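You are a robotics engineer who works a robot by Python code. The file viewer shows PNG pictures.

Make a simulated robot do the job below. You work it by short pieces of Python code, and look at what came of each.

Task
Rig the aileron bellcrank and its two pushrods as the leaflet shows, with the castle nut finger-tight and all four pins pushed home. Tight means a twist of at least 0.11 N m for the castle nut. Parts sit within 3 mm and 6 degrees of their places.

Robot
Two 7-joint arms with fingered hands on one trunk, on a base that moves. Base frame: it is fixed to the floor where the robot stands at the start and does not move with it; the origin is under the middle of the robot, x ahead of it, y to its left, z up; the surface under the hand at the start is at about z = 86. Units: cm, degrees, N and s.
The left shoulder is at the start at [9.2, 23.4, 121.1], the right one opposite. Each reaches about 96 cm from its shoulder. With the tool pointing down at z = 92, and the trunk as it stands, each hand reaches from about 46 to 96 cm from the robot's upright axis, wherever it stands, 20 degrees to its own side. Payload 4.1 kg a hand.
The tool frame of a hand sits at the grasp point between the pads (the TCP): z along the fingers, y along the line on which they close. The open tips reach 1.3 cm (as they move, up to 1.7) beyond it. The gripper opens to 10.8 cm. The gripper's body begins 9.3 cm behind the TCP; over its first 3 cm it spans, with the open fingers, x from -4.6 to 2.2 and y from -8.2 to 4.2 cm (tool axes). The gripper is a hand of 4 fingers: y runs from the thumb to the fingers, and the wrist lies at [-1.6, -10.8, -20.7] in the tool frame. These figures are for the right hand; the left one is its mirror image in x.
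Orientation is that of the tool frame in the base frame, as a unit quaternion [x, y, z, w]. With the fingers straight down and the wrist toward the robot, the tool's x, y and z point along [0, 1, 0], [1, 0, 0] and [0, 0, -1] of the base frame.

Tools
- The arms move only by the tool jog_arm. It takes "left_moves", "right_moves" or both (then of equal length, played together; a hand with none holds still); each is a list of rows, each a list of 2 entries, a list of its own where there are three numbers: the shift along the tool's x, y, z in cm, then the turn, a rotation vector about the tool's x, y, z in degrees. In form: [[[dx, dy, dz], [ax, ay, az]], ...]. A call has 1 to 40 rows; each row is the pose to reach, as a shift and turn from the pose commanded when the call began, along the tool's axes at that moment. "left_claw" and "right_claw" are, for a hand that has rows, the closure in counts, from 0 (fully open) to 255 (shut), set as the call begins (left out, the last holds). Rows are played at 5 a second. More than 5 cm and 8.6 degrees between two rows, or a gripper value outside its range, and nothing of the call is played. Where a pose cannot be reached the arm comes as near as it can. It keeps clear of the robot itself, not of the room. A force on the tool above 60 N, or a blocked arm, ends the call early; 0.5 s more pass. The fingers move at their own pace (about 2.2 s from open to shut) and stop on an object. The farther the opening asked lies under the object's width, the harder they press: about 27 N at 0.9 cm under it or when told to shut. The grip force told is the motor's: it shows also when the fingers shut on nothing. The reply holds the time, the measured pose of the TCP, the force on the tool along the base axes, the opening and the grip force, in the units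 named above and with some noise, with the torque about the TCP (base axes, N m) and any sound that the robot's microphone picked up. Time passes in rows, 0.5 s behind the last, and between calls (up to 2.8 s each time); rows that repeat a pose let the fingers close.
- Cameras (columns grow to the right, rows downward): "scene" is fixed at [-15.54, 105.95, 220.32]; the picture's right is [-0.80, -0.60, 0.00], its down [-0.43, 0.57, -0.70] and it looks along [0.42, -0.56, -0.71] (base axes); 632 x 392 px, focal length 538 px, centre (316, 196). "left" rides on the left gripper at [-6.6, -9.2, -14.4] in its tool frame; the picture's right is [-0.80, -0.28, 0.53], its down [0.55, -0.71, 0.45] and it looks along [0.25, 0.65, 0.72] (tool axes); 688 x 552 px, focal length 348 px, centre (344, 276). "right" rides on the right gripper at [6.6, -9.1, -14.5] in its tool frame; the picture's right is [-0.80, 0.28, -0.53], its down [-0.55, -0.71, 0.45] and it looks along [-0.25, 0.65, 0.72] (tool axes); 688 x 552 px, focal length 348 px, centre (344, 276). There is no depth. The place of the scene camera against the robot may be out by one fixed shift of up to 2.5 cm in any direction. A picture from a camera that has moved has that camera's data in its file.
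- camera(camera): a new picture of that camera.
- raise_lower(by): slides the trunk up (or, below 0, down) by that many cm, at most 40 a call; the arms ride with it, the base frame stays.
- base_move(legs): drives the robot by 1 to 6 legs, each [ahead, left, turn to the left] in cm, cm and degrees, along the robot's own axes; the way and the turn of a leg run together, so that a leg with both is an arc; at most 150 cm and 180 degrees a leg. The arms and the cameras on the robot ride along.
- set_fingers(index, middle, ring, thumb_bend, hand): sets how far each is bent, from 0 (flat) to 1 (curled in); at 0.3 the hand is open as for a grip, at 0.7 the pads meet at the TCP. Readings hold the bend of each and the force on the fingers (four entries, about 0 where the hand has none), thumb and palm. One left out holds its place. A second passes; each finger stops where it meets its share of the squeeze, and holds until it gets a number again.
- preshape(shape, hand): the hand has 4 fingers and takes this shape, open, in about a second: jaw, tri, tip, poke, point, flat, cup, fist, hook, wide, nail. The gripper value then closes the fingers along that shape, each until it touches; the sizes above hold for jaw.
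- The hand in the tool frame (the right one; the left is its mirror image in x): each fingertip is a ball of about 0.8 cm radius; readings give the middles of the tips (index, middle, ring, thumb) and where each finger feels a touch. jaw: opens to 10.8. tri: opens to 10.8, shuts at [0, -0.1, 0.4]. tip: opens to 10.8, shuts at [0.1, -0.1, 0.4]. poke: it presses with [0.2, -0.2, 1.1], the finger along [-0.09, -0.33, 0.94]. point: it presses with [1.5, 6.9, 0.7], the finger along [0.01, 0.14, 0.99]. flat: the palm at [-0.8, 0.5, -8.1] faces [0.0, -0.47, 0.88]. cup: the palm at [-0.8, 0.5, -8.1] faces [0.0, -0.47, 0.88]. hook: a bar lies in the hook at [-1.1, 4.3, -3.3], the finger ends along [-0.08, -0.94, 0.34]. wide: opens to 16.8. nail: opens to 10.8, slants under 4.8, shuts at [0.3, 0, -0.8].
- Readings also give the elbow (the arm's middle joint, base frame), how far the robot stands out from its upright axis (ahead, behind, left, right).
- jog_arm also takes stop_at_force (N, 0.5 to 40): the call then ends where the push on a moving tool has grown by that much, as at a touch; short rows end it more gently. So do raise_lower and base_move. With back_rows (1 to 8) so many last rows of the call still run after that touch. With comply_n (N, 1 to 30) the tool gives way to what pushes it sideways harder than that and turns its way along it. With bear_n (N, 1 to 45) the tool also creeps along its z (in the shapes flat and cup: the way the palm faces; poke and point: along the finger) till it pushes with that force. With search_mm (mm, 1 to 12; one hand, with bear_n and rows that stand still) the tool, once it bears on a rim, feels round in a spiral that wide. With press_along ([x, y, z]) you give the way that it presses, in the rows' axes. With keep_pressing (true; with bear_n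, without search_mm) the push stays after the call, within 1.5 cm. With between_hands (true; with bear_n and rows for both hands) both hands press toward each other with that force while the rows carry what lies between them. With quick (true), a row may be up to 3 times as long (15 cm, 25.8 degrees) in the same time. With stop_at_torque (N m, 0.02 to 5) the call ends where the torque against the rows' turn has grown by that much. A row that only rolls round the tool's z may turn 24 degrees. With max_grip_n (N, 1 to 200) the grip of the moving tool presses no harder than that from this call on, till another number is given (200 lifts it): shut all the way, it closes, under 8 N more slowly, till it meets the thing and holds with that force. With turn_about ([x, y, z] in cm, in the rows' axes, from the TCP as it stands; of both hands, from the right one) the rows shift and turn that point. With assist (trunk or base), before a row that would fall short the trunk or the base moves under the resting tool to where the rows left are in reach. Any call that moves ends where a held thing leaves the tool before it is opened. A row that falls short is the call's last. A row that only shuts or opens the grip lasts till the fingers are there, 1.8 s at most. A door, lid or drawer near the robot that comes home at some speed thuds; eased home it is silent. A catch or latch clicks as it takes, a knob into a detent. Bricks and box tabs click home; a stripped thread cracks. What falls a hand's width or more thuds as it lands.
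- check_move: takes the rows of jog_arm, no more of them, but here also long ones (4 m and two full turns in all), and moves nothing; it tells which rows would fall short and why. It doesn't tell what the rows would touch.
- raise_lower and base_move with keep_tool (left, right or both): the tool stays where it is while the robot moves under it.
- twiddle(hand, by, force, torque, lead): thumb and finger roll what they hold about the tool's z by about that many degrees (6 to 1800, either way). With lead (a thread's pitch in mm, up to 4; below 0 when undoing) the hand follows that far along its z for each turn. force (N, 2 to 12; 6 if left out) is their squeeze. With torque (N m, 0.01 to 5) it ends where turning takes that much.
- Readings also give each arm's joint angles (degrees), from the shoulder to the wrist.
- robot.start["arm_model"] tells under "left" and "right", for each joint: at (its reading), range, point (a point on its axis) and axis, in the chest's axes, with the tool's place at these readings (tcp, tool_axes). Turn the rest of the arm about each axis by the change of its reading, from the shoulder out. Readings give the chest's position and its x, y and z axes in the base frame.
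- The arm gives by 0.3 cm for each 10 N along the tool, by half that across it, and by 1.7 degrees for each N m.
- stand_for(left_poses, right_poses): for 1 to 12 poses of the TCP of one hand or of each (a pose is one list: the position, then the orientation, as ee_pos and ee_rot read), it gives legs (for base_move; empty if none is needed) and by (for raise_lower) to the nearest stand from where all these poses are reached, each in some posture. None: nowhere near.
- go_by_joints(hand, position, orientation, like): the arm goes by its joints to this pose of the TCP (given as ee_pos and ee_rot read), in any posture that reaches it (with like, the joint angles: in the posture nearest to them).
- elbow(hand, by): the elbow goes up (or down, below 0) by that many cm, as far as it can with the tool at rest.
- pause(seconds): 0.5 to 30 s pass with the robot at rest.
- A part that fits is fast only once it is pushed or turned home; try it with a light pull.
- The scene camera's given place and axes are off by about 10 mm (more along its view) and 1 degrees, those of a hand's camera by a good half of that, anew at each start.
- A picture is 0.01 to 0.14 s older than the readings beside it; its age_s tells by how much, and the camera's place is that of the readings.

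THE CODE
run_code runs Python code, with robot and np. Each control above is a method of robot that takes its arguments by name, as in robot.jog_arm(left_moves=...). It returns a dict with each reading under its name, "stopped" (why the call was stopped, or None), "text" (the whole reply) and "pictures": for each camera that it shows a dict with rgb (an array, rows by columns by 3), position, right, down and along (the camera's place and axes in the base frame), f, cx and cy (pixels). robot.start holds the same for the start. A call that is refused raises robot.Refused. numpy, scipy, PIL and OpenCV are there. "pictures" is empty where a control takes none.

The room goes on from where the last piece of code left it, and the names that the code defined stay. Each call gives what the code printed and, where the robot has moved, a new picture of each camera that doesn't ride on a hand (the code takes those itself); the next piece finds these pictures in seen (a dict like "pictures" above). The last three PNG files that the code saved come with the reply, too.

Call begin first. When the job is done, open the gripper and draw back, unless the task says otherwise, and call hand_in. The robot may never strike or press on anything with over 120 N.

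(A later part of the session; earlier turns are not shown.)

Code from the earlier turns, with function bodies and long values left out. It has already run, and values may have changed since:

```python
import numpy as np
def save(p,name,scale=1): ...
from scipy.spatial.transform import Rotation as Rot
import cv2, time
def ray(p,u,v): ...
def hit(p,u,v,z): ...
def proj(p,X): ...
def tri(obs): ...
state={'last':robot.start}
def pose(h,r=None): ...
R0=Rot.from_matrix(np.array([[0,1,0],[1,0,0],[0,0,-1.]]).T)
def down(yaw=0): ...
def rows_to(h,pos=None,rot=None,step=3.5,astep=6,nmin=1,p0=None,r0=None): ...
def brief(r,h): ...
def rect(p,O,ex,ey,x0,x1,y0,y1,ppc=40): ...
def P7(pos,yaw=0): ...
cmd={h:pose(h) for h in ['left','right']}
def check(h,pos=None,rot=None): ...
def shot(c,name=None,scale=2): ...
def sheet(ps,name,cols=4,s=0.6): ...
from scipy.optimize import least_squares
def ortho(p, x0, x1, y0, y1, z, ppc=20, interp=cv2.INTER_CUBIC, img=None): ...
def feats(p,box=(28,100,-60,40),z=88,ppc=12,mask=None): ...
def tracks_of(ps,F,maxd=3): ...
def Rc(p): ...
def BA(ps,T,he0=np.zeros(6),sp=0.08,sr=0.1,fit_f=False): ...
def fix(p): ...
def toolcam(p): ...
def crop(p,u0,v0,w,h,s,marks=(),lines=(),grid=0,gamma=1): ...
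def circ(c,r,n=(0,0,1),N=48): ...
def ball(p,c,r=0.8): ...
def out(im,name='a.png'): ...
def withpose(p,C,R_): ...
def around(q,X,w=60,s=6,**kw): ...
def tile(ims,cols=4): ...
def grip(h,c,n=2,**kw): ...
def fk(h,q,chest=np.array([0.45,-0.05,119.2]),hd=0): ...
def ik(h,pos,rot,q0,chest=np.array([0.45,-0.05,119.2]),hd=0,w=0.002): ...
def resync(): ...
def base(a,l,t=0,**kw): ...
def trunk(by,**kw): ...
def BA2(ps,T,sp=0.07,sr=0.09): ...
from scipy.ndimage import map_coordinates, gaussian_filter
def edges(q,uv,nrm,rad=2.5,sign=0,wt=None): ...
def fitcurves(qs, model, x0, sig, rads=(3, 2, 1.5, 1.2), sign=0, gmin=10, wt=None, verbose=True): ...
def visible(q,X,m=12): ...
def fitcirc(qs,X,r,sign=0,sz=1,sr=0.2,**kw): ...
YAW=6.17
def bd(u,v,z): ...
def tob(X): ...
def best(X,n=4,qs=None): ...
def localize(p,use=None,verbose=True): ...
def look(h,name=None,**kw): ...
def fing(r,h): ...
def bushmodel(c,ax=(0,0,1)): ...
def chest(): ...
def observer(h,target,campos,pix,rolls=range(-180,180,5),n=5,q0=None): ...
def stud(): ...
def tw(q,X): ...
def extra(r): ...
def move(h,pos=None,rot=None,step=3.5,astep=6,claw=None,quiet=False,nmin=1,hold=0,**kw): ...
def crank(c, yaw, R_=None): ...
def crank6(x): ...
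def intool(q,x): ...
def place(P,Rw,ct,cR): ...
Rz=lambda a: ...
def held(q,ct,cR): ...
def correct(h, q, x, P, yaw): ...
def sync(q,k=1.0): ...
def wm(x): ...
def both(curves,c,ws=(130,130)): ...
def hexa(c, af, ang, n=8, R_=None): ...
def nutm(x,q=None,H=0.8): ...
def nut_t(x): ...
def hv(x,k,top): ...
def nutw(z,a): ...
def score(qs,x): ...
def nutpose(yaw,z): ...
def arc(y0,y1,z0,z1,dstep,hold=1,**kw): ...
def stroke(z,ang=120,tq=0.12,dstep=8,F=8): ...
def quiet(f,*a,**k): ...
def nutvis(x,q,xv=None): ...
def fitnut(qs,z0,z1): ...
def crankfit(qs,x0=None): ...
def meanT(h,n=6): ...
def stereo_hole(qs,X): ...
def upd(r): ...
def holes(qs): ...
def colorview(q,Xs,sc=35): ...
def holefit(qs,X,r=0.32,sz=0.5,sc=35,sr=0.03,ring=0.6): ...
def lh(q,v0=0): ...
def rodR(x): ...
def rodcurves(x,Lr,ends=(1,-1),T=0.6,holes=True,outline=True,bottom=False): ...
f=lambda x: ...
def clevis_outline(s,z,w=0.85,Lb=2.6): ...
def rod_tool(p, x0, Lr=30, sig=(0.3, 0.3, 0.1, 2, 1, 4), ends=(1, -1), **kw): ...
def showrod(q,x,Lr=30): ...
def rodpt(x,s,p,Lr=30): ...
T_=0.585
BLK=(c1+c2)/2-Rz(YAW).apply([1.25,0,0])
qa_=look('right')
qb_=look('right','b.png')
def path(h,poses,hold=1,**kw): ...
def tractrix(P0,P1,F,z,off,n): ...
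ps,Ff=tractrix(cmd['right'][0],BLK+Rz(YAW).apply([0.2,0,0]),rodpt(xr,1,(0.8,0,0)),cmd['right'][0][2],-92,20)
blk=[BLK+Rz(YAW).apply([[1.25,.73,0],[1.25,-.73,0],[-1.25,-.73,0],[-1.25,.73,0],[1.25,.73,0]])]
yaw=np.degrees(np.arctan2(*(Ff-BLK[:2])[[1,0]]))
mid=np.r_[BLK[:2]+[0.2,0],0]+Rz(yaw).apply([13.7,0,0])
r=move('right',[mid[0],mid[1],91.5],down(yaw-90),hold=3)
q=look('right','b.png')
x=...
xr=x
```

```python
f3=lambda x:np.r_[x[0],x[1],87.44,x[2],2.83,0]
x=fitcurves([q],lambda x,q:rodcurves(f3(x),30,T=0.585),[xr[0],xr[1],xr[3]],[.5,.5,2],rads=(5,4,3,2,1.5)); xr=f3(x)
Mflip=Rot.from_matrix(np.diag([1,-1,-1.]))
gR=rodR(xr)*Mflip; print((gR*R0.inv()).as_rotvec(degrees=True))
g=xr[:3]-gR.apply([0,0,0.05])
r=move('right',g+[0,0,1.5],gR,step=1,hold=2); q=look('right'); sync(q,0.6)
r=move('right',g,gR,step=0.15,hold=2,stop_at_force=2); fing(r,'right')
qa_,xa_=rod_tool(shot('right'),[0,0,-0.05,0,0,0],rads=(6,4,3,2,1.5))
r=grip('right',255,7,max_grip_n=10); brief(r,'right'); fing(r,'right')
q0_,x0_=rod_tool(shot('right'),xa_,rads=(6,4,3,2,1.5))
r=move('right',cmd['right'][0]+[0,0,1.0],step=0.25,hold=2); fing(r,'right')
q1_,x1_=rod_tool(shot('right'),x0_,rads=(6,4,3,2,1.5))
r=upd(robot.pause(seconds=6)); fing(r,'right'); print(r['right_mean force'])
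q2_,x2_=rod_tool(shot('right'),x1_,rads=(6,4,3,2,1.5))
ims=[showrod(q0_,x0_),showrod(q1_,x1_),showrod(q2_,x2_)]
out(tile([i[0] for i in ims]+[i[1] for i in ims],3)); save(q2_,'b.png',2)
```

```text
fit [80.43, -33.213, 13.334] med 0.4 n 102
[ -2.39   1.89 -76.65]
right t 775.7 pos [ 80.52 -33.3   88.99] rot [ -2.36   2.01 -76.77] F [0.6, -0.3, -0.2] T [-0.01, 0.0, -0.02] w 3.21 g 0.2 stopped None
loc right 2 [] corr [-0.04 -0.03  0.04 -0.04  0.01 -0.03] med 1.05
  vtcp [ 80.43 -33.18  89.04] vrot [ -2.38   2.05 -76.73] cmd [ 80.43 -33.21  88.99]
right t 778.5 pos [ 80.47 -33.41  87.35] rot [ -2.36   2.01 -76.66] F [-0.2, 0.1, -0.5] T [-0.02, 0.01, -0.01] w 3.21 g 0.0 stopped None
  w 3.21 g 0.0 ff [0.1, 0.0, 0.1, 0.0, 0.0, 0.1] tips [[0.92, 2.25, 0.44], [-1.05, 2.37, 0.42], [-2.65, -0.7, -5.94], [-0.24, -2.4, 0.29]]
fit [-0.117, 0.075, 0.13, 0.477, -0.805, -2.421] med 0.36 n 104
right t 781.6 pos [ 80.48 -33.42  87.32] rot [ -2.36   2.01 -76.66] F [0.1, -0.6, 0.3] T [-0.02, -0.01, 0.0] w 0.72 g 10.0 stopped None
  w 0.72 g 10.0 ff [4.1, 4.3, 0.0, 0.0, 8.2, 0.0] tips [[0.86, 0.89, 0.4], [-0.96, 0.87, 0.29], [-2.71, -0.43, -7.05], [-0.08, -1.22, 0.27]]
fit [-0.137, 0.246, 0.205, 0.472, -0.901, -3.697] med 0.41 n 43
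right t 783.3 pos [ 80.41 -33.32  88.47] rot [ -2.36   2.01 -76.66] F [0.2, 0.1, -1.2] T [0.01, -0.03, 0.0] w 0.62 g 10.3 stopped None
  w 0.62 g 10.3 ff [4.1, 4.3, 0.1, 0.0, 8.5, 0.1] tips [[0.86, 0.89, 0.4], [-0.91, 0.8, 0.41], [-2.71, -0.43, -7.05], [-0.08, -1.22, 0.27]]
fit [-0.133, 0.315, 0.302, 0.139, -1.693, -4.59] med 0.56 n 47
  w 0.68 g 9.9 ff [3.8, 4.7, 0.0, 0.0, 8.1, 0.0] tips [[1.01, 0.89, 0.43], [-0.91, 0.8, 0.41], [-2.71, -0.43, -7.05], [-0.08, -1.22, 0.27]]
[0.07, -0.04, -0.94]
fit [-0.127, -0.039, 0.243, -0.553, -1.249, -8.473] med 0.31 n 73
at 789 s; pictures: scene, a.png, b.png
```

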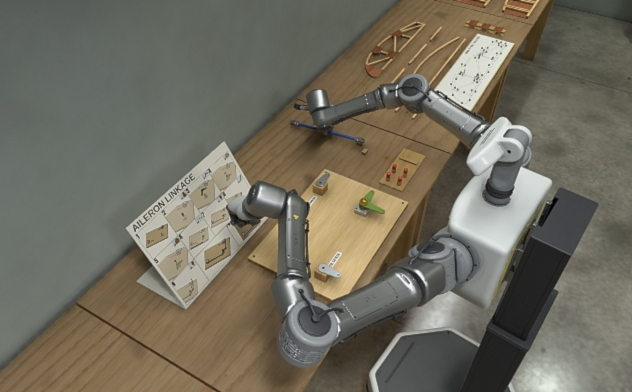

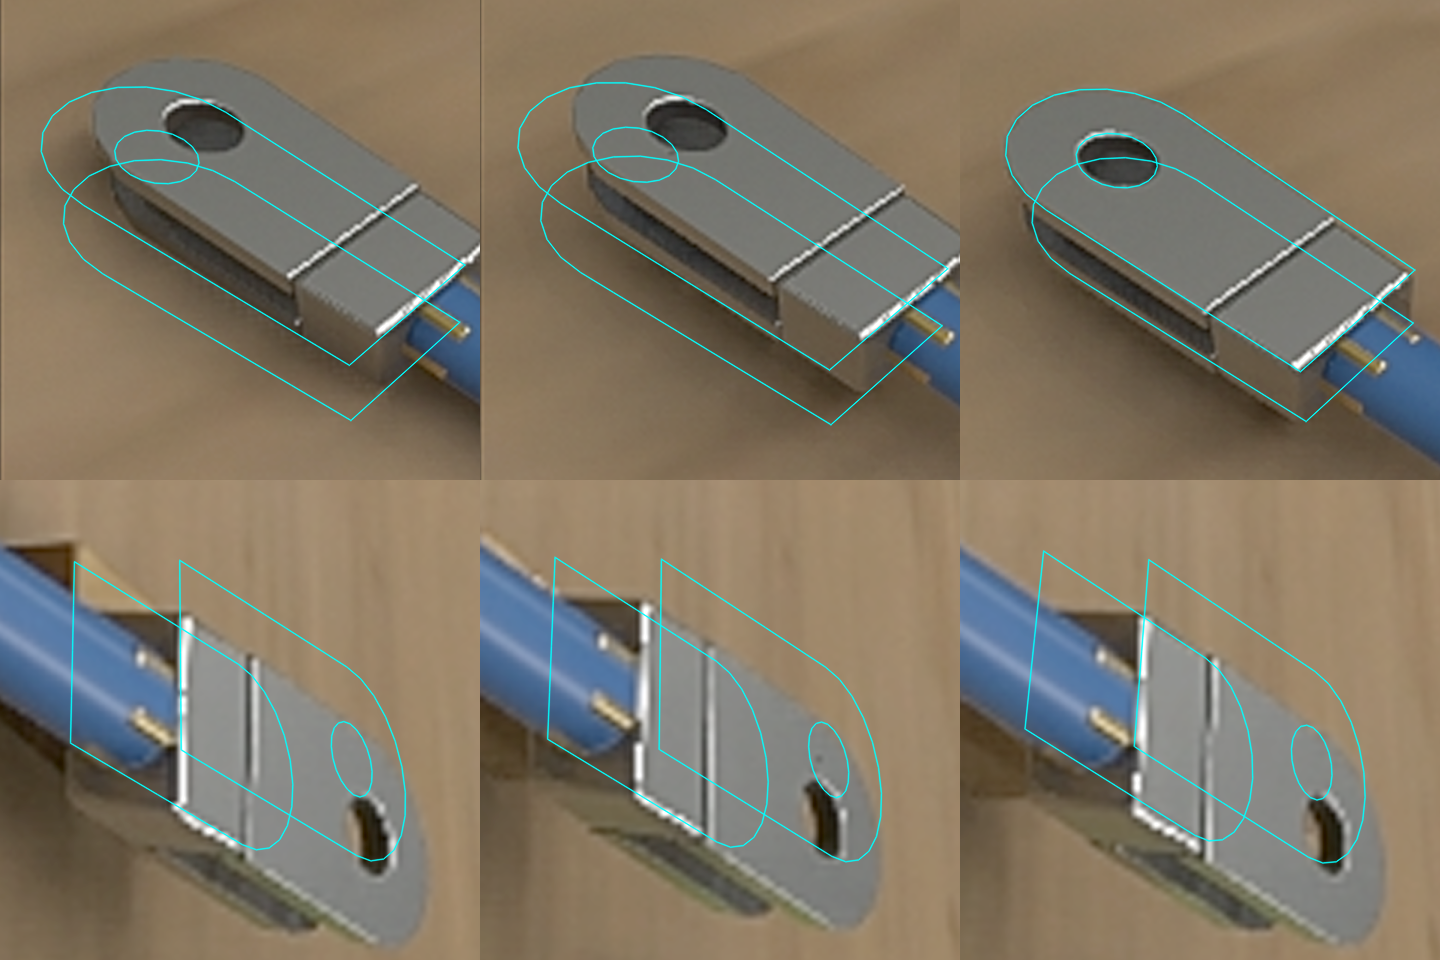

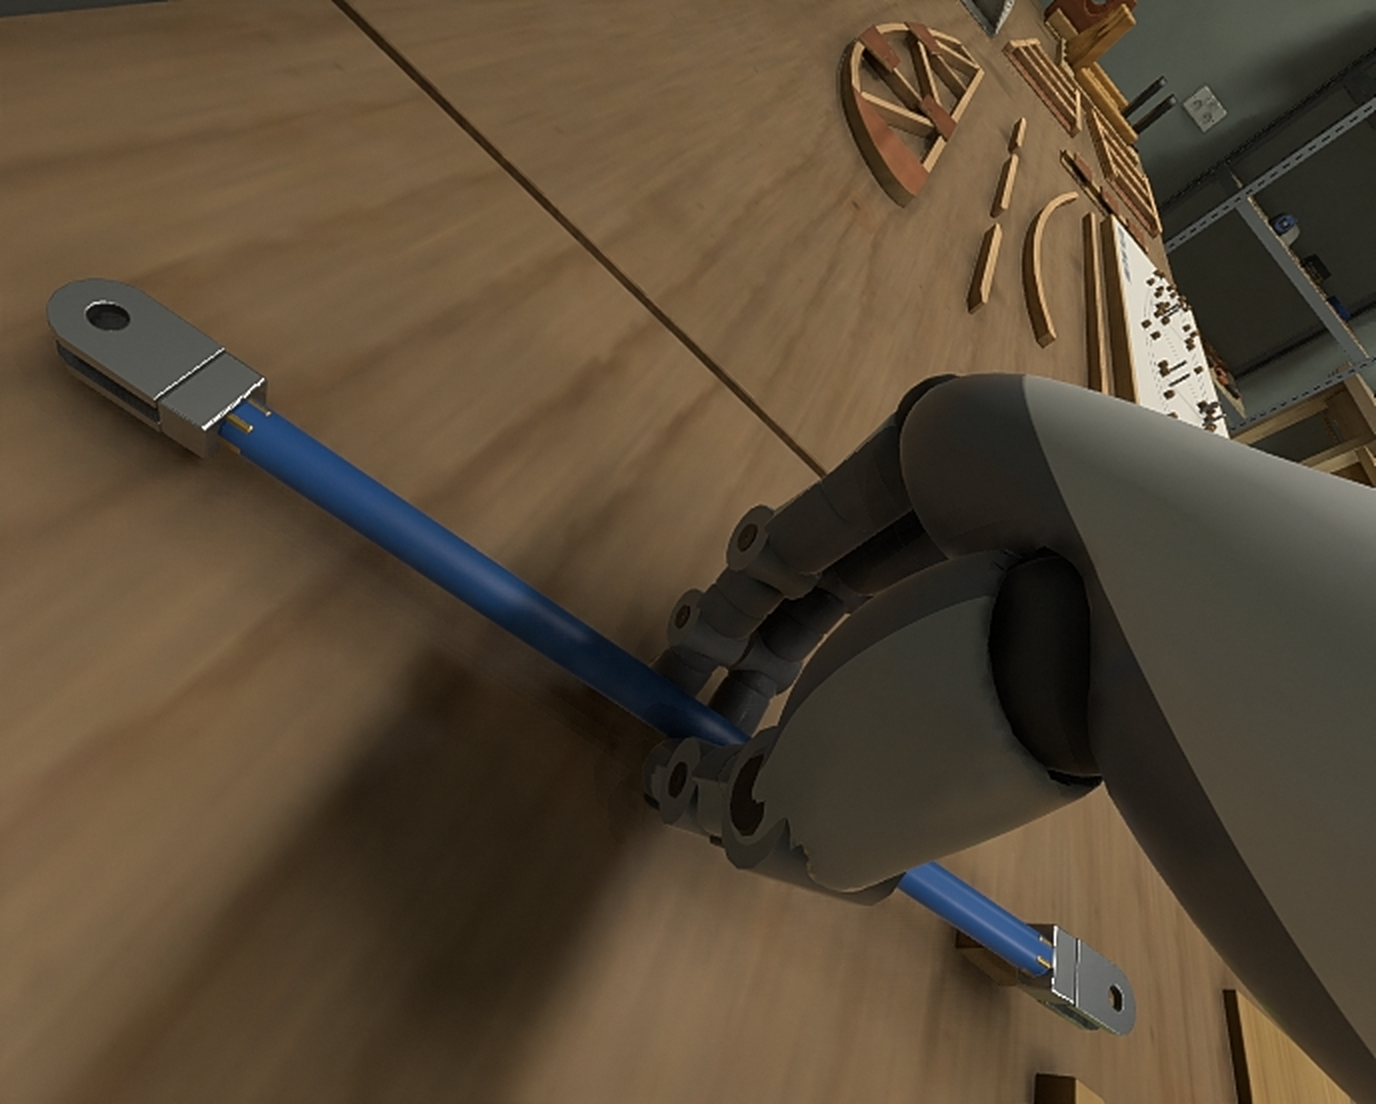

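```python
def rod_init(q,pts,x0,Lr=30,sig=(.5,.5,.1,5,3,3)):
    x0=np.array(x0,float)
    s=least_squares(lambda x:np.r_[np.concatenate([proj(q,rodpt(x,s_,p,Lr))-uv for s_,p,uv in pts])/0.5,(x-x0)/np.array(sig)],x0); return s.x
xi=rod_init(q2_,[(1,(0,0,T_),(107/2-.5,316/2-.5)),(-1,(0,0,T_),(1117/2-.5,998/2-.5))],[0,-0.15,0.1,0,0,0]); print(xi)
q2_,x2_=rod_tool(q2_,xi,rads=(2,1.5,1.2))
r=upd(robot.pause(seconds=15)); fing(r,'right')
q3_,x3_=rod_tool(shot('right'),x2_,rads=(4,3,2,1.5))
ims=[showrod(q2_,x2_),showrod(q3_,x3_)]
out(tile([i[0] for i in ims]+[i[1] for i in ims],2))
```

```text
[ 0.23  0.24  0.12 -2.76  0.5  -0.15]
fit [0.023, 0.22, 0.201, -2.268, -0.436, -9.526] med 0.33 n 103
  w 0.74 g 10.3 ff [3.8, 4.5, 0.0, 0.0, 8.3, 0.0] tips [[1.01, 0.89, 0.43], [-0.91, 0.8, 0.41], [-2.71, -0.43, -7.05], [-0.01, -1.33, 0.25]]
fit [-0.102, 0.265, 0.3, -2.023, -0.968, -7.551] med 0.33 n 103
at 804 s; pictures: scene, a.png
```

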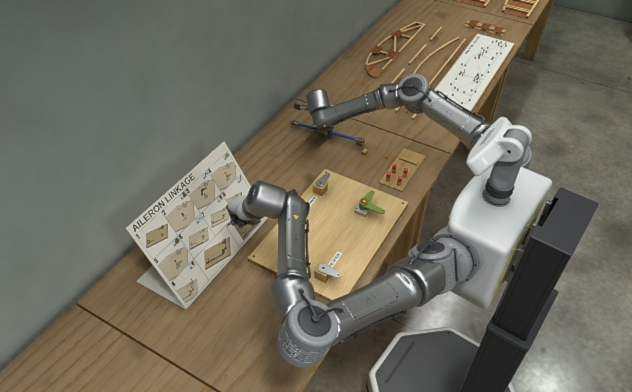

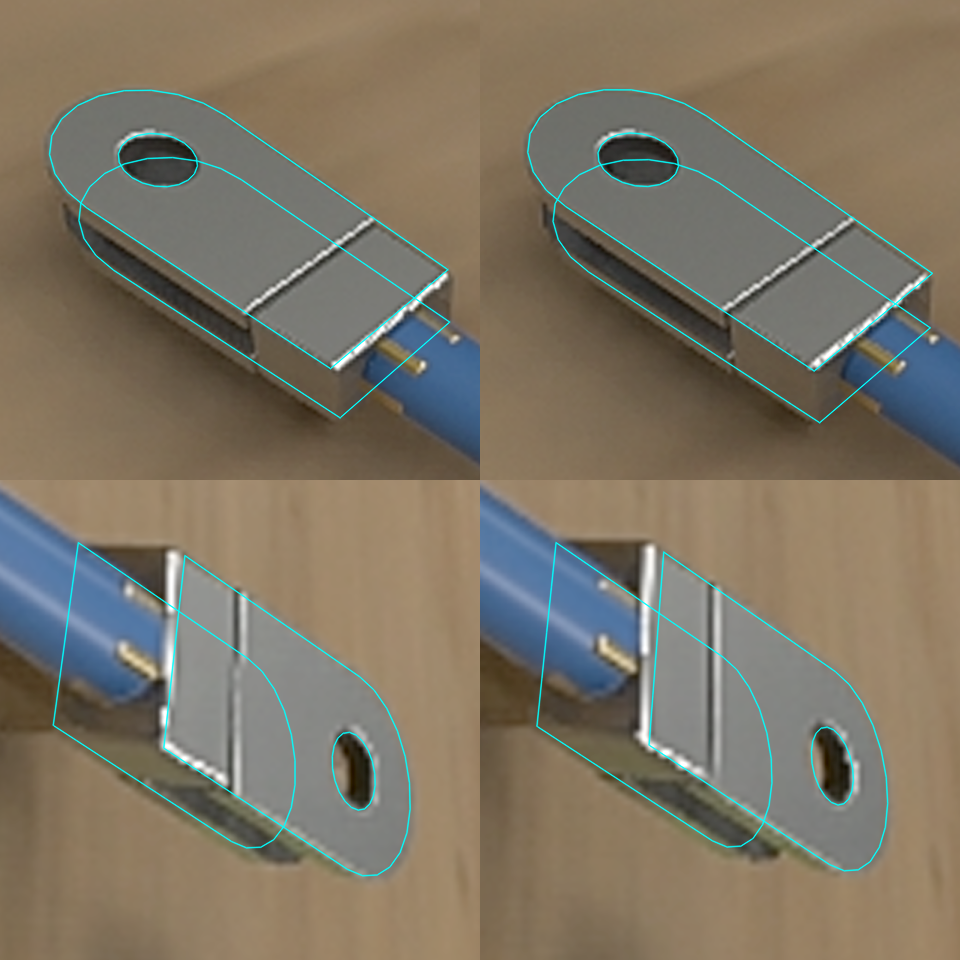

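```python
r=move('right',[80,-32,100],down(-76.7),step=1.5,hold=1)
print(check('right',[68,-18,102],down(8.4)))
r=move('right',[68,-18,102],down(8.4),step=1.5,astep=3,hold=1); fing(r,'right')
q4_,x4_=rod_tool(shot('right'),x3_,rads=(4,3,2,1.5))
r=trunk(5); r=base(-18,0); fing(r,'right')
q5_,x5_=rod_tool(shot('right'),x4_,rads=(4,3,2,1.5))
print(check('right',bd(-11,15,91.7),down(8.4)),ik('right',bd(-11,15,91.7),down(8.4),np.array(r['right_joint angles']),*chest()))
ims=[showrod(q4_,x4_),showrod(q5_,x5_)]
out(tile([i[0] for i in ims]+[i[1] for i in ims],2))
res=observer('left',bd(-8,29,91.7),bd(-10,48,97),(590,120),range(-180,180,10))
for ro,pos,R_,qq,m in res: print(ro,tob(pos),'z',R_.apply([0,0,1]),qq.round(0),round(m),'wrist',tob(pos+R_.apply([1.6,-10.8,-20.7])))
```

```text
right t 806.6 pos [ 80.1  -31.93  99.85] rot [  0.     0.35 -76.67] F [-2.1, 0.4, 0.0] T [-0.02, 0.03, -0.01] w 0.66 g 9.6 stopped None
True
right t 813.1 pos [ 68.01 -18.07 101.85] rot [-0.16  0.    8.44] F [0.2, 0.4, -0.5] T [0.0, 0.0, 0.0] w 0.77 g 10.0 stopped None
  w 0.77 g 10.0 ff [3.0, 3.9, 0.0, 0.0, 7.0, 0.0] tips [[1.02, 0.77, 0.41], [-0.91, 0.8, 0.41], [-2.71, -0.43, -7.05], [0.07, -1.32, 0.21]]
fit [-0.215, 0.377, 0.292, -2.377, -1.41, -4.929] med 0.28 n 29
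trunk [0.46, 0.15, 120.34] None
base [-18.03, 0.24, -0.1] None
  w 0.77 g 10.4 ff [3.0, 3.9, 0.0, 0.0, 6.8, 0.0] tips [[1.02, 0.77, 0.41], [-0.91, 0.8, 0.41], [-2.71, -0.43, -7.05], [0.07, -1.32, 0.21]]
fit [-0.262, 0.25, 0.197, -2.407, -1.165, -1.382] med 0.45 n 47
True (array([  95.09,   28.04, -105.49,  125.57,   41.67,  -76.7 ,  123.05]), np.float64(7.06186308537056e-05), np.float64(18.43045434747377))
-150 [-13.89  39.15  83.39] z [-0.56 -0.74 -0.38] [ 17.  71. -33. 103. 119. -60.  28.] 41 wrist [-9.16 58.26 96.05]
-140 [-11.96  39.53  82.75] z [-0.52 -0.7  -0.49] [ 21.  73. -38. 103. 119. -54.  19.] 41 wrist [-8.55 58.22 96.42]
-130 [-9.93 39.83 82.44] z [-0.46 -0.66 -0.59] [ 19.  71. -34. 103. 115. -53.  13.] 41 wrist [-8.02 58.14 96.89]
-120 [-7.87 40.04 82.48] z [-0.38 -0.62 -0.69] [ 30.  77. -51. 102. 124. -41.  -0.] 40 wrist [-7.57 58.04 97.44]
-110 [-5.84 40.14 82.87] z [-0.29 -0.58 -0.76] [ 25.  74. -42. 103. 117. -41.  -4.] 41 wrist [-7.23 57.9  98.05]
-100 [-3.9  40.15 83.59] z [-0.19 -0.54 -0.82] [ 22.  72. -35. 103. 113. -40. -10.] 41 wrist [-7.   57.74 98.71]
-90 [-2.11 40.05 84.63] z [-0.07 -0.5  -0.86] [ 25.  74. -39. 104. 116. -34. -21.] 40 wrist [-6.89 57.56 99.39]
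-80 [-0.52 39.85 85.94] z [ 0.05 -0.47 -0.88] [ 18.  69. -28. 105. 109. -36. -25.] 39 wrist [ -6.91  57.37 100.08]
-70 [ 0.81 39.55 87.49] z [ 0.17 -0.44 -0.88] [ 54.  82. -94. 102.  35.  22.  49.] 42 wrist [ -7.05  57.17 100.75]
-60 [ 1.86 39.18 89.24] z [ 0.29 -0.42 -0.86] [ 48.  83. -86. 104.  36.  22.  38.] 40 wrist [ -7.3   56.97 101.38]
-50 [ 2.58 38.72 91.13] z [ 0.41 -0.41 -0.81] [ 43.  83. -78. 105.  36.  22.  28.] 39 wrist [ -7.67  56.77 101.96]
-40 [ 2.95 38.21 93.1 ] z [ 0.52 -0.4  -0.75] [ 37.  82. -70. 106.  36.  23.  19.] 38 wrist [ -8.14  56.58 102.46]
-30 [ 2.97 37.66 95.1 ] z [ 0.62 -0.4  -0.67] [ 28.  80. -57. 106.  26.  24.  18.] 38 wrist [ -8.69  56.4  102.88]
-20 [ 2.62 37.08 97.06] z [ 0.7  -0.41 -0.58] [ 30.  82. -60. 109.  36.  28.   1.] 35 wrist [ -9.32  56.25 103.19]
-10 [ 1.93 36.48 98.92] z [ 0.77 -0.43 -0.47] [ 30.  83. -61. 111.  38.  31. -11.] 33 wrist [ -9.99  56.12 103.39]
0 [  0.92  35.9  100.62] z [ 0.82 -0.45 -0.35] [ 29.  84. -60. 112.  37.  35. -20.] 32 wrist [-10.69  56.02 103.48]
at 818 s; pictures: scene, a.png
```

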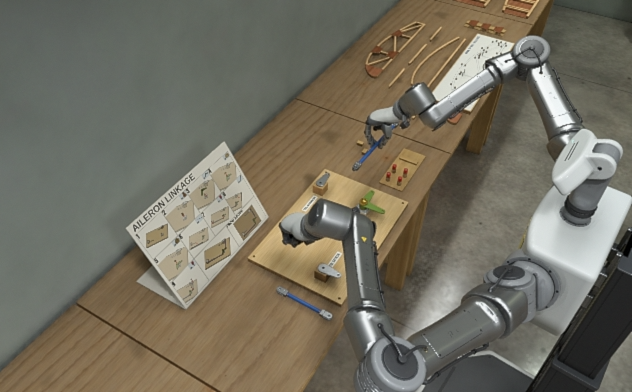

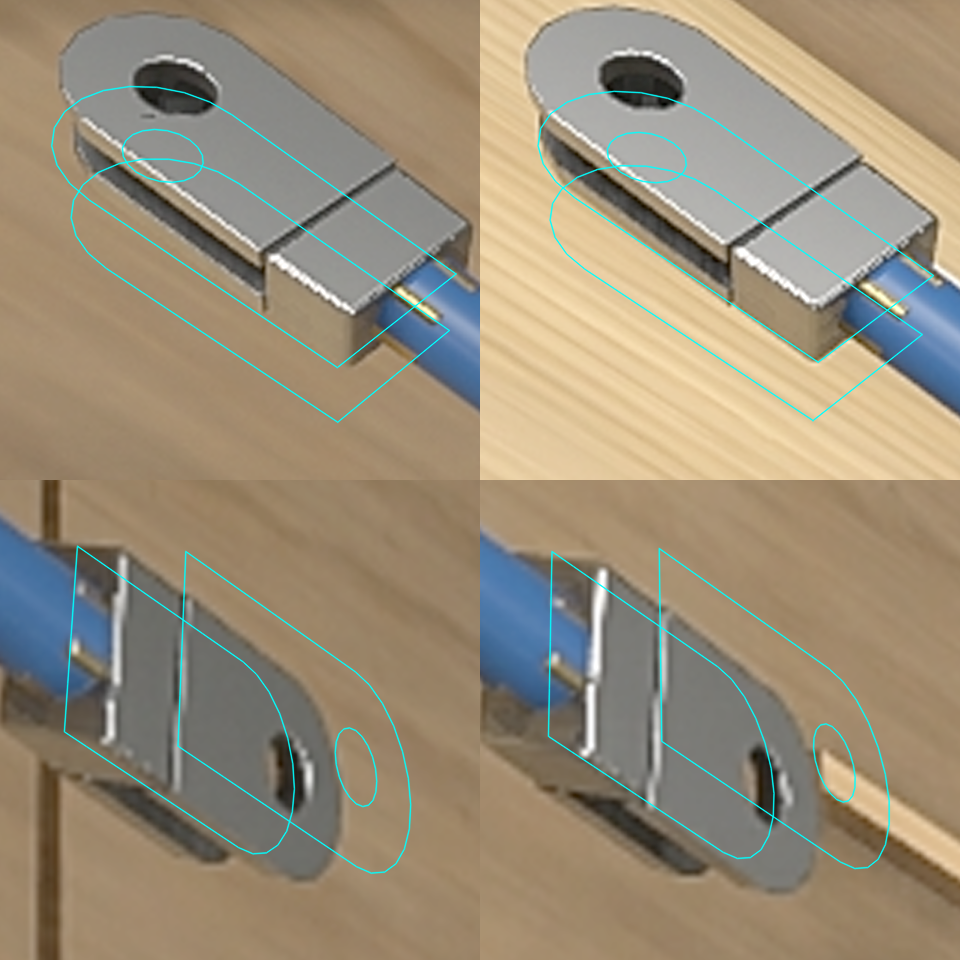

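```python
from scipy.optimize import differential_evolution
def gradscore(q,cs,blur=1.0):
    key='_g%s'%blur
    if key not in q:
        im=gaussian_filter(q['rgb'].astype(float),(blur,blur,0)); q[key]=(np.gradient(im,axis=1),np.gradient(im,axis=0))
    gx,gy=q[key]; s=0;n=0
    for c in cs:
        u=proj(q,c); t=u[1:]-u[:-1]; t/=np.linalg.norm(t,axis=1,keepdims=True)+1e-9; m=np.round((u[1:]+u[:-1])/2).astype(int)
        ok=(m[:,0]>0)&(m[:,0]<687)&(m[:,1]>0)&(m[:,1]<551); m=m[ok];t=t[ok]
        g=-gx[m[:,1],m[:,0]]*t[:,1:]+gy[m[:,1],m[:,0]]*t[:,:1]
        s+=np.sqrt(np.linalg.norm(g,axis=1)).sum(); n+=len(ok)
    return s/n
def tube(x,q,a,b,rad=0.55,N=14):
    R_=rodR(x); A=x[:3]+R_.apply([a,0,0]); B_=x[:3]+R_.apply([b,0,0]); ax=R_.apply([1,0,0])
    w=q['position']-A; w=w-ax*(w@ax); D=np.linalg.norm(w); w/=D; n=np.cross(ax,w); c=rad/D
    return [np.linspace(A,B_,N)+rad*(c*w+sg*np.sqrt(1-c*c)*n) for sg in (1,-1)]
def rod_search(q,x0,Lr=30,ends=(1,-1),rng=(.4,.4,.3,4,5,6),tubes=((2,11.5),)):
    f=lambda x:-gradscore(q,rodcurves(x,Lr,ends,T=T_)+sum([tube(x,q,a,b) for a,b in tubes],[]))
    s=differential_evolution(f,[(a-b,a+b) for a,b in zip(x0,rng)],maxiter=45,popsize=14,seed=1,polish=False,tol=1e-4); return s.x
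t0=time.time(); xi=rod_search(q5_,x3_); print(xi,time.time()-t0)
q5_,x5_=rod_tool(q5_,xi,rads=(2,1.5,1.2))
out(tile(showrod(q5_,x5_),2))
ro,O2p,O2R,qq,m=[x for x in res if x[0]==-30][0]
print(cmd['left'][0],check('left',O2p+[0,3,10],O2R))
```

```text
[-0.1   0.28  0.37 -3.12 -4.1  -8.35] 6.3285346031188965
fit [-0.112, 0.264, 0.383, -3.086, -4.135, -9.387] med 0.34 n 104
[ 39.19  36.21 114.03] True
at 818 s; pictures: scene, a.png
```

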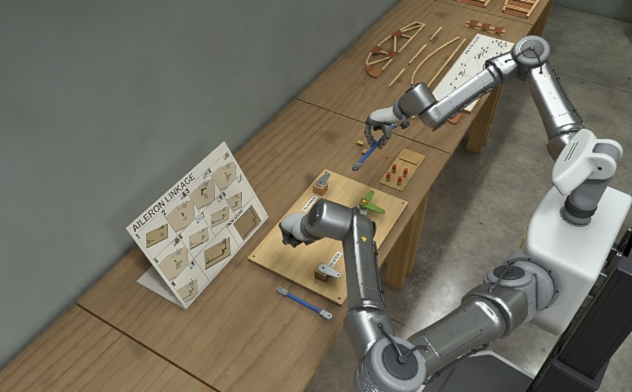

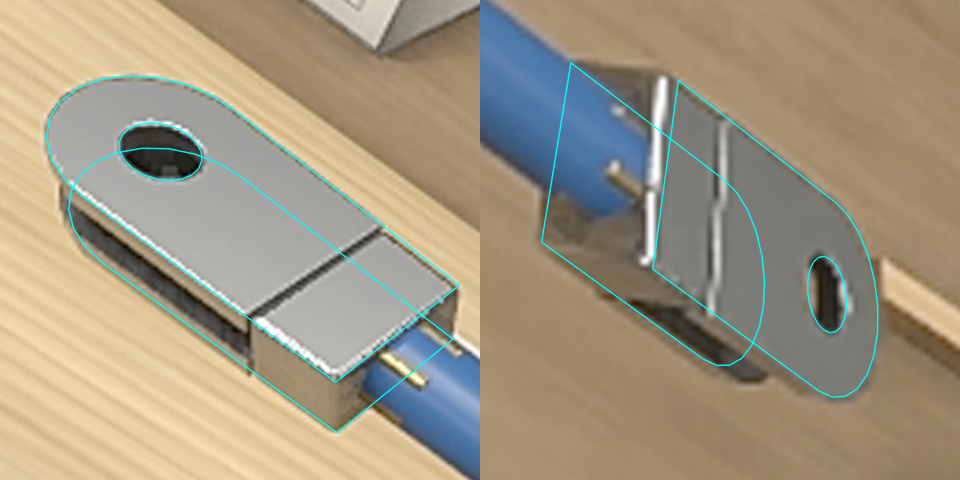

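```python
r=move('left',O2p+[0,3,10],O2R); r=move('left',O2p,O2R,step=2,hold=1,stop_at_force=4); print(r['left_joint angles'])
def tool_for_rod(xt,P,Rw):
    Rt=Rw*rodR(xt).inv()*Mflip.inv(); return np.array(P)-(Rt*Mflip).apply(xt[:3]),Rt
def rod_world(q,xt):
    Rw=q['vrot']*Mflip*rodR(xt); e=Rw.as_euler('ZYX',degrees=True); return np.r_[q['vtcp']+(q['vrot']*Mflip).apply(xt[:3]),e]
def rod_intool(q,xw):
    Rm=q['vrot']*Mflip; e=(Rm.inv()*rodR(xw)).as_euler('ZYX',degrees=True); return np.r_[Rm.inv().apply(xw[:3]-q['vtcp']),e]
xt=x5_.copy(); xt[5]=-6
tp,tR=tool_for_rod(xt,bd(-11,15,91.65),Rz(90+YAW))
r=move('right',tp+[0,0,8],tR,step=1.5,astep=3); fing(r,'right')
r=move('right',tp+[0,0,0],tR,step=1.0,hold=3,stop_at_force=2.5); fing(r,'right')
qr=look('right','b.png'); ql=look('left','c.png'); sync(qr,0.6)
xw=rod_world(qr,x5_); print(tob(xw),xw[3:])
out(tile(showrod(qr,xw)+[around(ql,bd(-9,30,91.7),200,4.8,gamma=0.7,lines=[proj(ql,c) for c in rodcurves(xw,30,(1,),T=0.585,bottom=True)])],3))
```

```text
left t 821.5 pos [ 44.94  34.4  105.2 ] rot [ -0.35 -50.15 -62.03] F [-0.5, 0.7, 0.2] T [0.0, -0.01, 0.0] w 0.0 g 0.2 stopped None
left t 826.4 pos [44.9  31.41 95.  ] rot [ -0.44 -50.05 -61.93] F [0.4, -0.2, 0.1] T [-0.01, -0.01, 0.02] w 0.0 g 0.0 stopped None
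[50.4, 85.7, -85.8, 110.8, 53.1, 29.3, -4.3]
right t 831.1 pos [33.59  7.63 99.22] rot [-4.14  5.93  9.58] F [0.0, 0.2, -1.3] T [0.02, 0.0, -0.01] w 0.0 g 10.0 stopped None
  w 0.0 g 10.0 ff [0.4, 0.1, 0.0, 0.0, 0.1, 0.0] tips [[0.91, 0.68, 0.28], [-0.88, 0.37, 0.3], [-2.69, -0.48, -7.08], [0.16, -0.45, 0.17]]
right t 835.4 pos [33.63  7.58 91.27] rot [-4.14  5.93  9.58] F [0.2, 0.7, 0.4] T [0.0, 0.01, -0.02] w 0.0 g 10.2 stopped None
  w 0.0 g 10.2 ff [0.4, 0.1, 0.0, 0.0, 0.1, 0.1] tips [[0.91, 0.68, 0.28], [-0.89, 0.31, 0.25], [-2.69, -0.48, -7.08], [0.16, -0.45, 0.17]]
loc right 49 ['bNR', 'kScrew'] corr [ 0.06 -0.02 -0.01  0.    0.01  0.04] med 0.34
  vtcp [33.6   7.64 91.18] vrot [-4.17  5.84  9.61] cmd [33.75  7.66 91.23]
loc left 1 ['kScrew'] corr [ 0.09  0.06 -0.03  0.02 -0.01  0.06] med 0.02
  vtcp [44.98 31.36 95.06] vrot [ -0.22 -50.13 -61.86] cmd [44.99 31.57 95.1 ]
[-11.14  15.    91.6 ] [96.31 -0.13 -3.44]
at 835 s; pictures: scene, b.png, c.png
```

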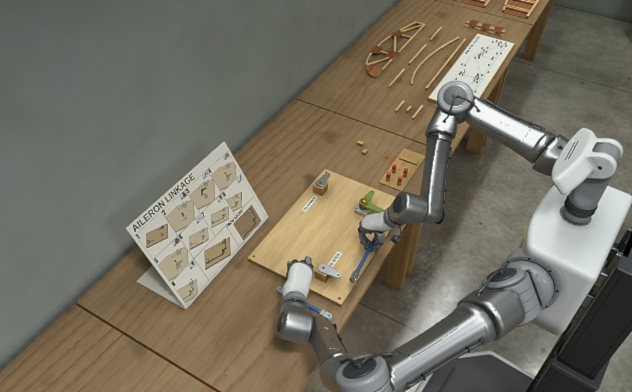

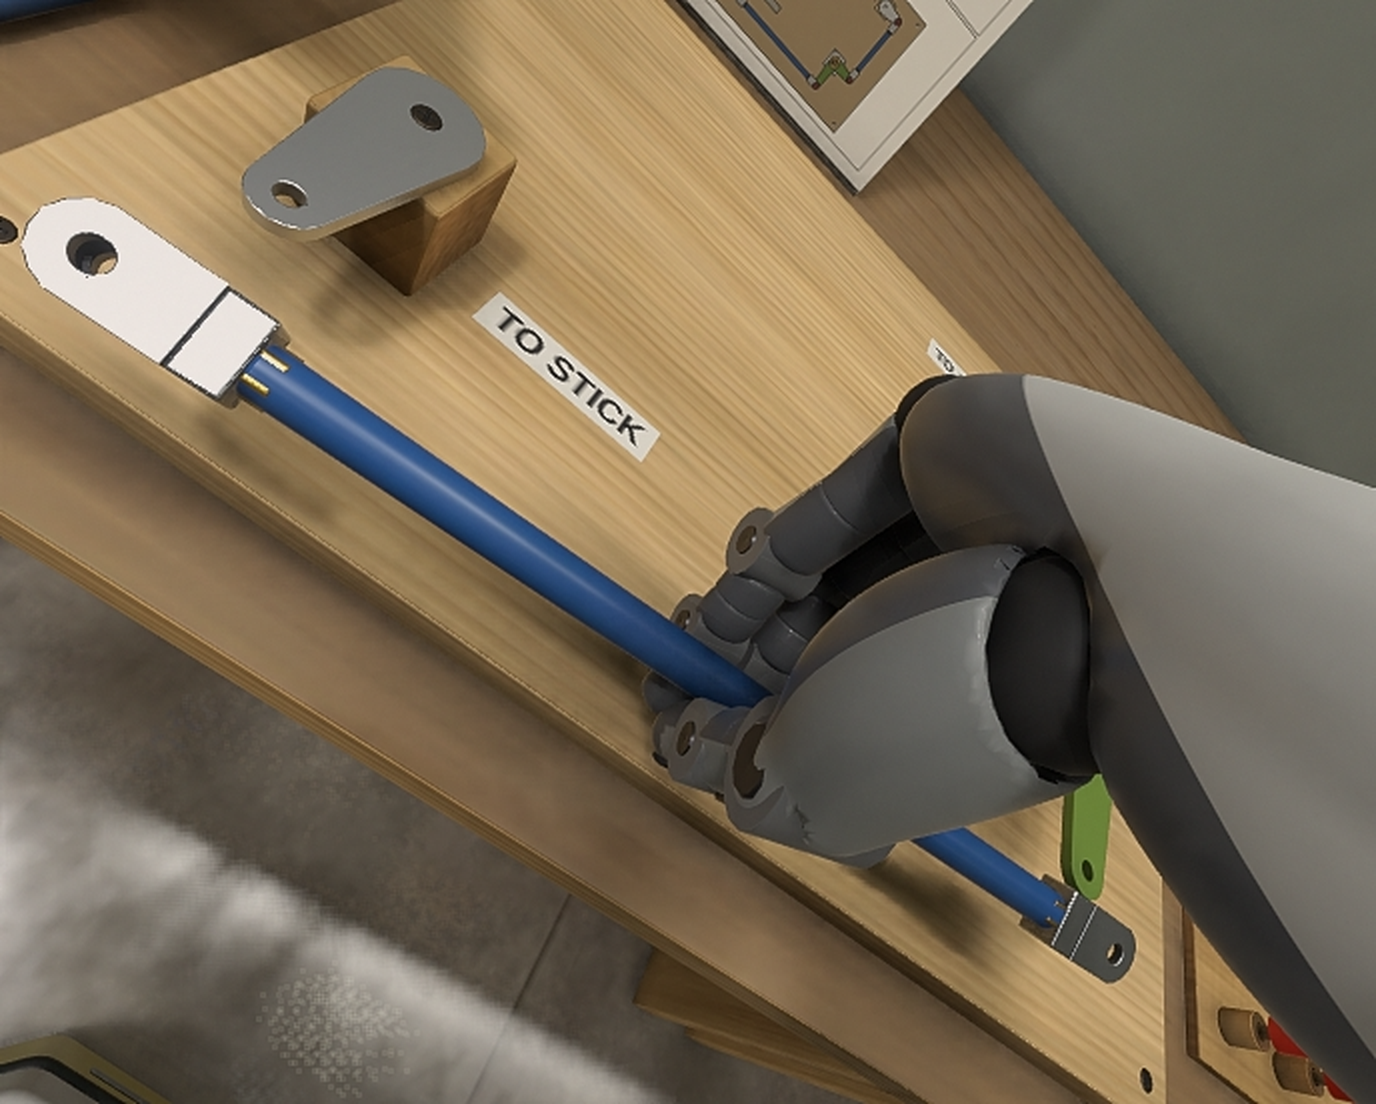

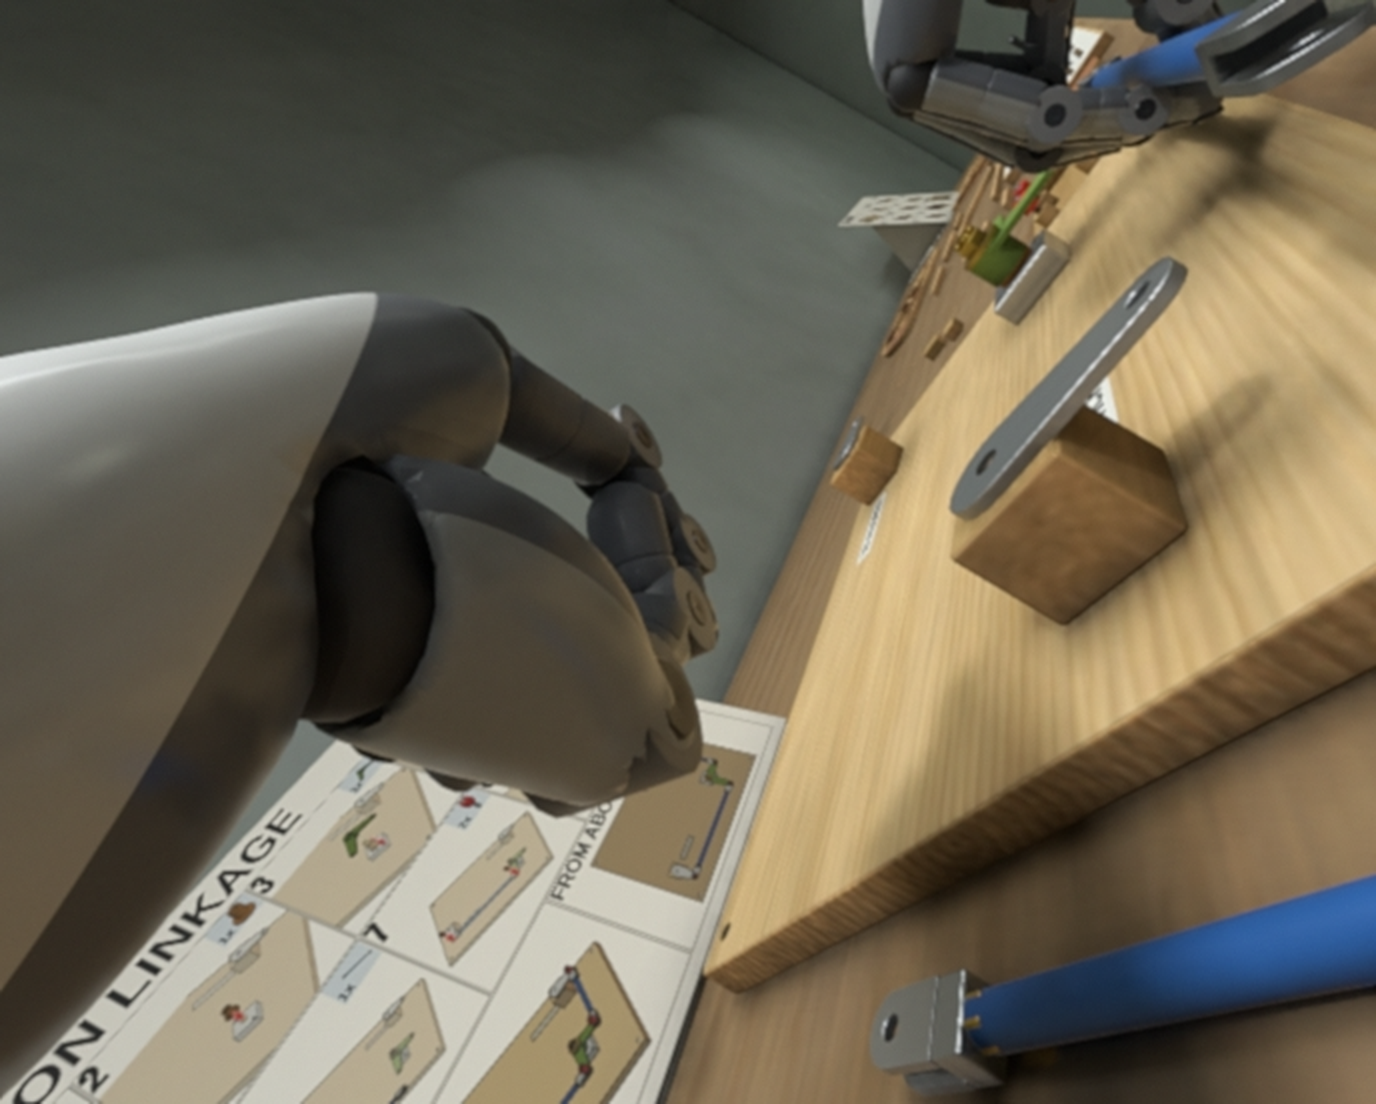

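```python
import inspect
qr=look('right','r.png'); ql=look('left','l.png'); qs=shot('scene','s.png',2)
print(state['last']['text'])
```

```text
loc right 44 ['bNR', 'kScrew'] corr [ 0.05 -0.02 -0.01  0.01 -0.    0.05] med 0.35
  vtcp [33.6   7.64 91.18] vrot [-4.16  5.83  9.62] cmd [33.66  7.65 91.2 ]
loc left 1 ['kScrew'] corr [ 0.09  0.06 -0.03  0.02 -0.01  0.06] med 0.02
  vtcp [44.98 31.36 95.06] vrot [ -0.22 -50.13 -61.86] cmd [44.99 31.57 95.1 ]
time: 835.4
left_ee_pos: [44.92, 31.44, 95.02]
left_ee_rot: [0.895, 0.191, 0.282, 0.287]
left_ft_force: [0.5, 0.2, -0.2]
left_mean force: [-0.17, -0.13, -0.16]
left_wrist_torque: [0.01, 0.01, -0.03]
left_grip_width: 0.0
left_grasp_force: 0.0
left_shape: fist
left_bend: [0.77, 1.0, 1.0, 1.0]
left_finger forces: [0.0, 0.0, 0.0, 0.0, 0.0, 0.0]
left_fingertips: [[-0.83, 0.83, -2.02], [1.17, -0.83, -6.13], [2.69, -1.04, -6.77], [-0.99, 2.48, -3.82]]
left_joint angles: [50.3, 85.6, -85.7, 110.9, 53.2, 29.1, -4.5]
left_elbow: [4.07, 59.86, 121.41]
right_ee_pos: [33.63, 7.58, 91.27]
right_ee_rot: [0.644, 0.762, -0.062, -0.011]
right_ft_force: [0.2, 0.7, 0.4]
right_mean force: [0.41, 0.07, -1.11]
right_wrist_torque: [0.0, 0.01, -0.02]
right_grip_width: 0.0
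right_grasp_force: 10.2
right_shape: tri
right_bend: [0.71, 0.72, 1.0, 0.72]
right_finger forces: [0.4, 0.1, 0.0, 0.0, 0.1, 0.1]
right_fingertips: [[0.91, 0.68, 0.28], [-0.89, 0.31, 0.25], [-2.69, -0.48, -7.08], [0.16, -0.45, 0.17]]
right_touch: [[1.05, 0.85, -1.28], -, -, -]
right_joint angles: [98.8, 26.2, -106.2, 122.0, 51.6, -72.1, 117.6]
right_elbow: [29.21, -24.4, 129.08]
right joints allow a turn about the tool's z of: [80.0, -70.0]
trunk travel left (down, up): [-71.0, 23.0]
robot x, y, heading: [-18.01, 0.24, -0.1]
stands out: [64.6, 28.9, 67.8, 32.5]
chest position: [-17.47, 0.39, 120.58]
chest axes: [[1.0, -0.0018, -0.004], [0.0018, 1.0, -0.002], [0.004, 0.002, 1.0]]
at 835 s; pictures: r.png, l.png, s.png
```

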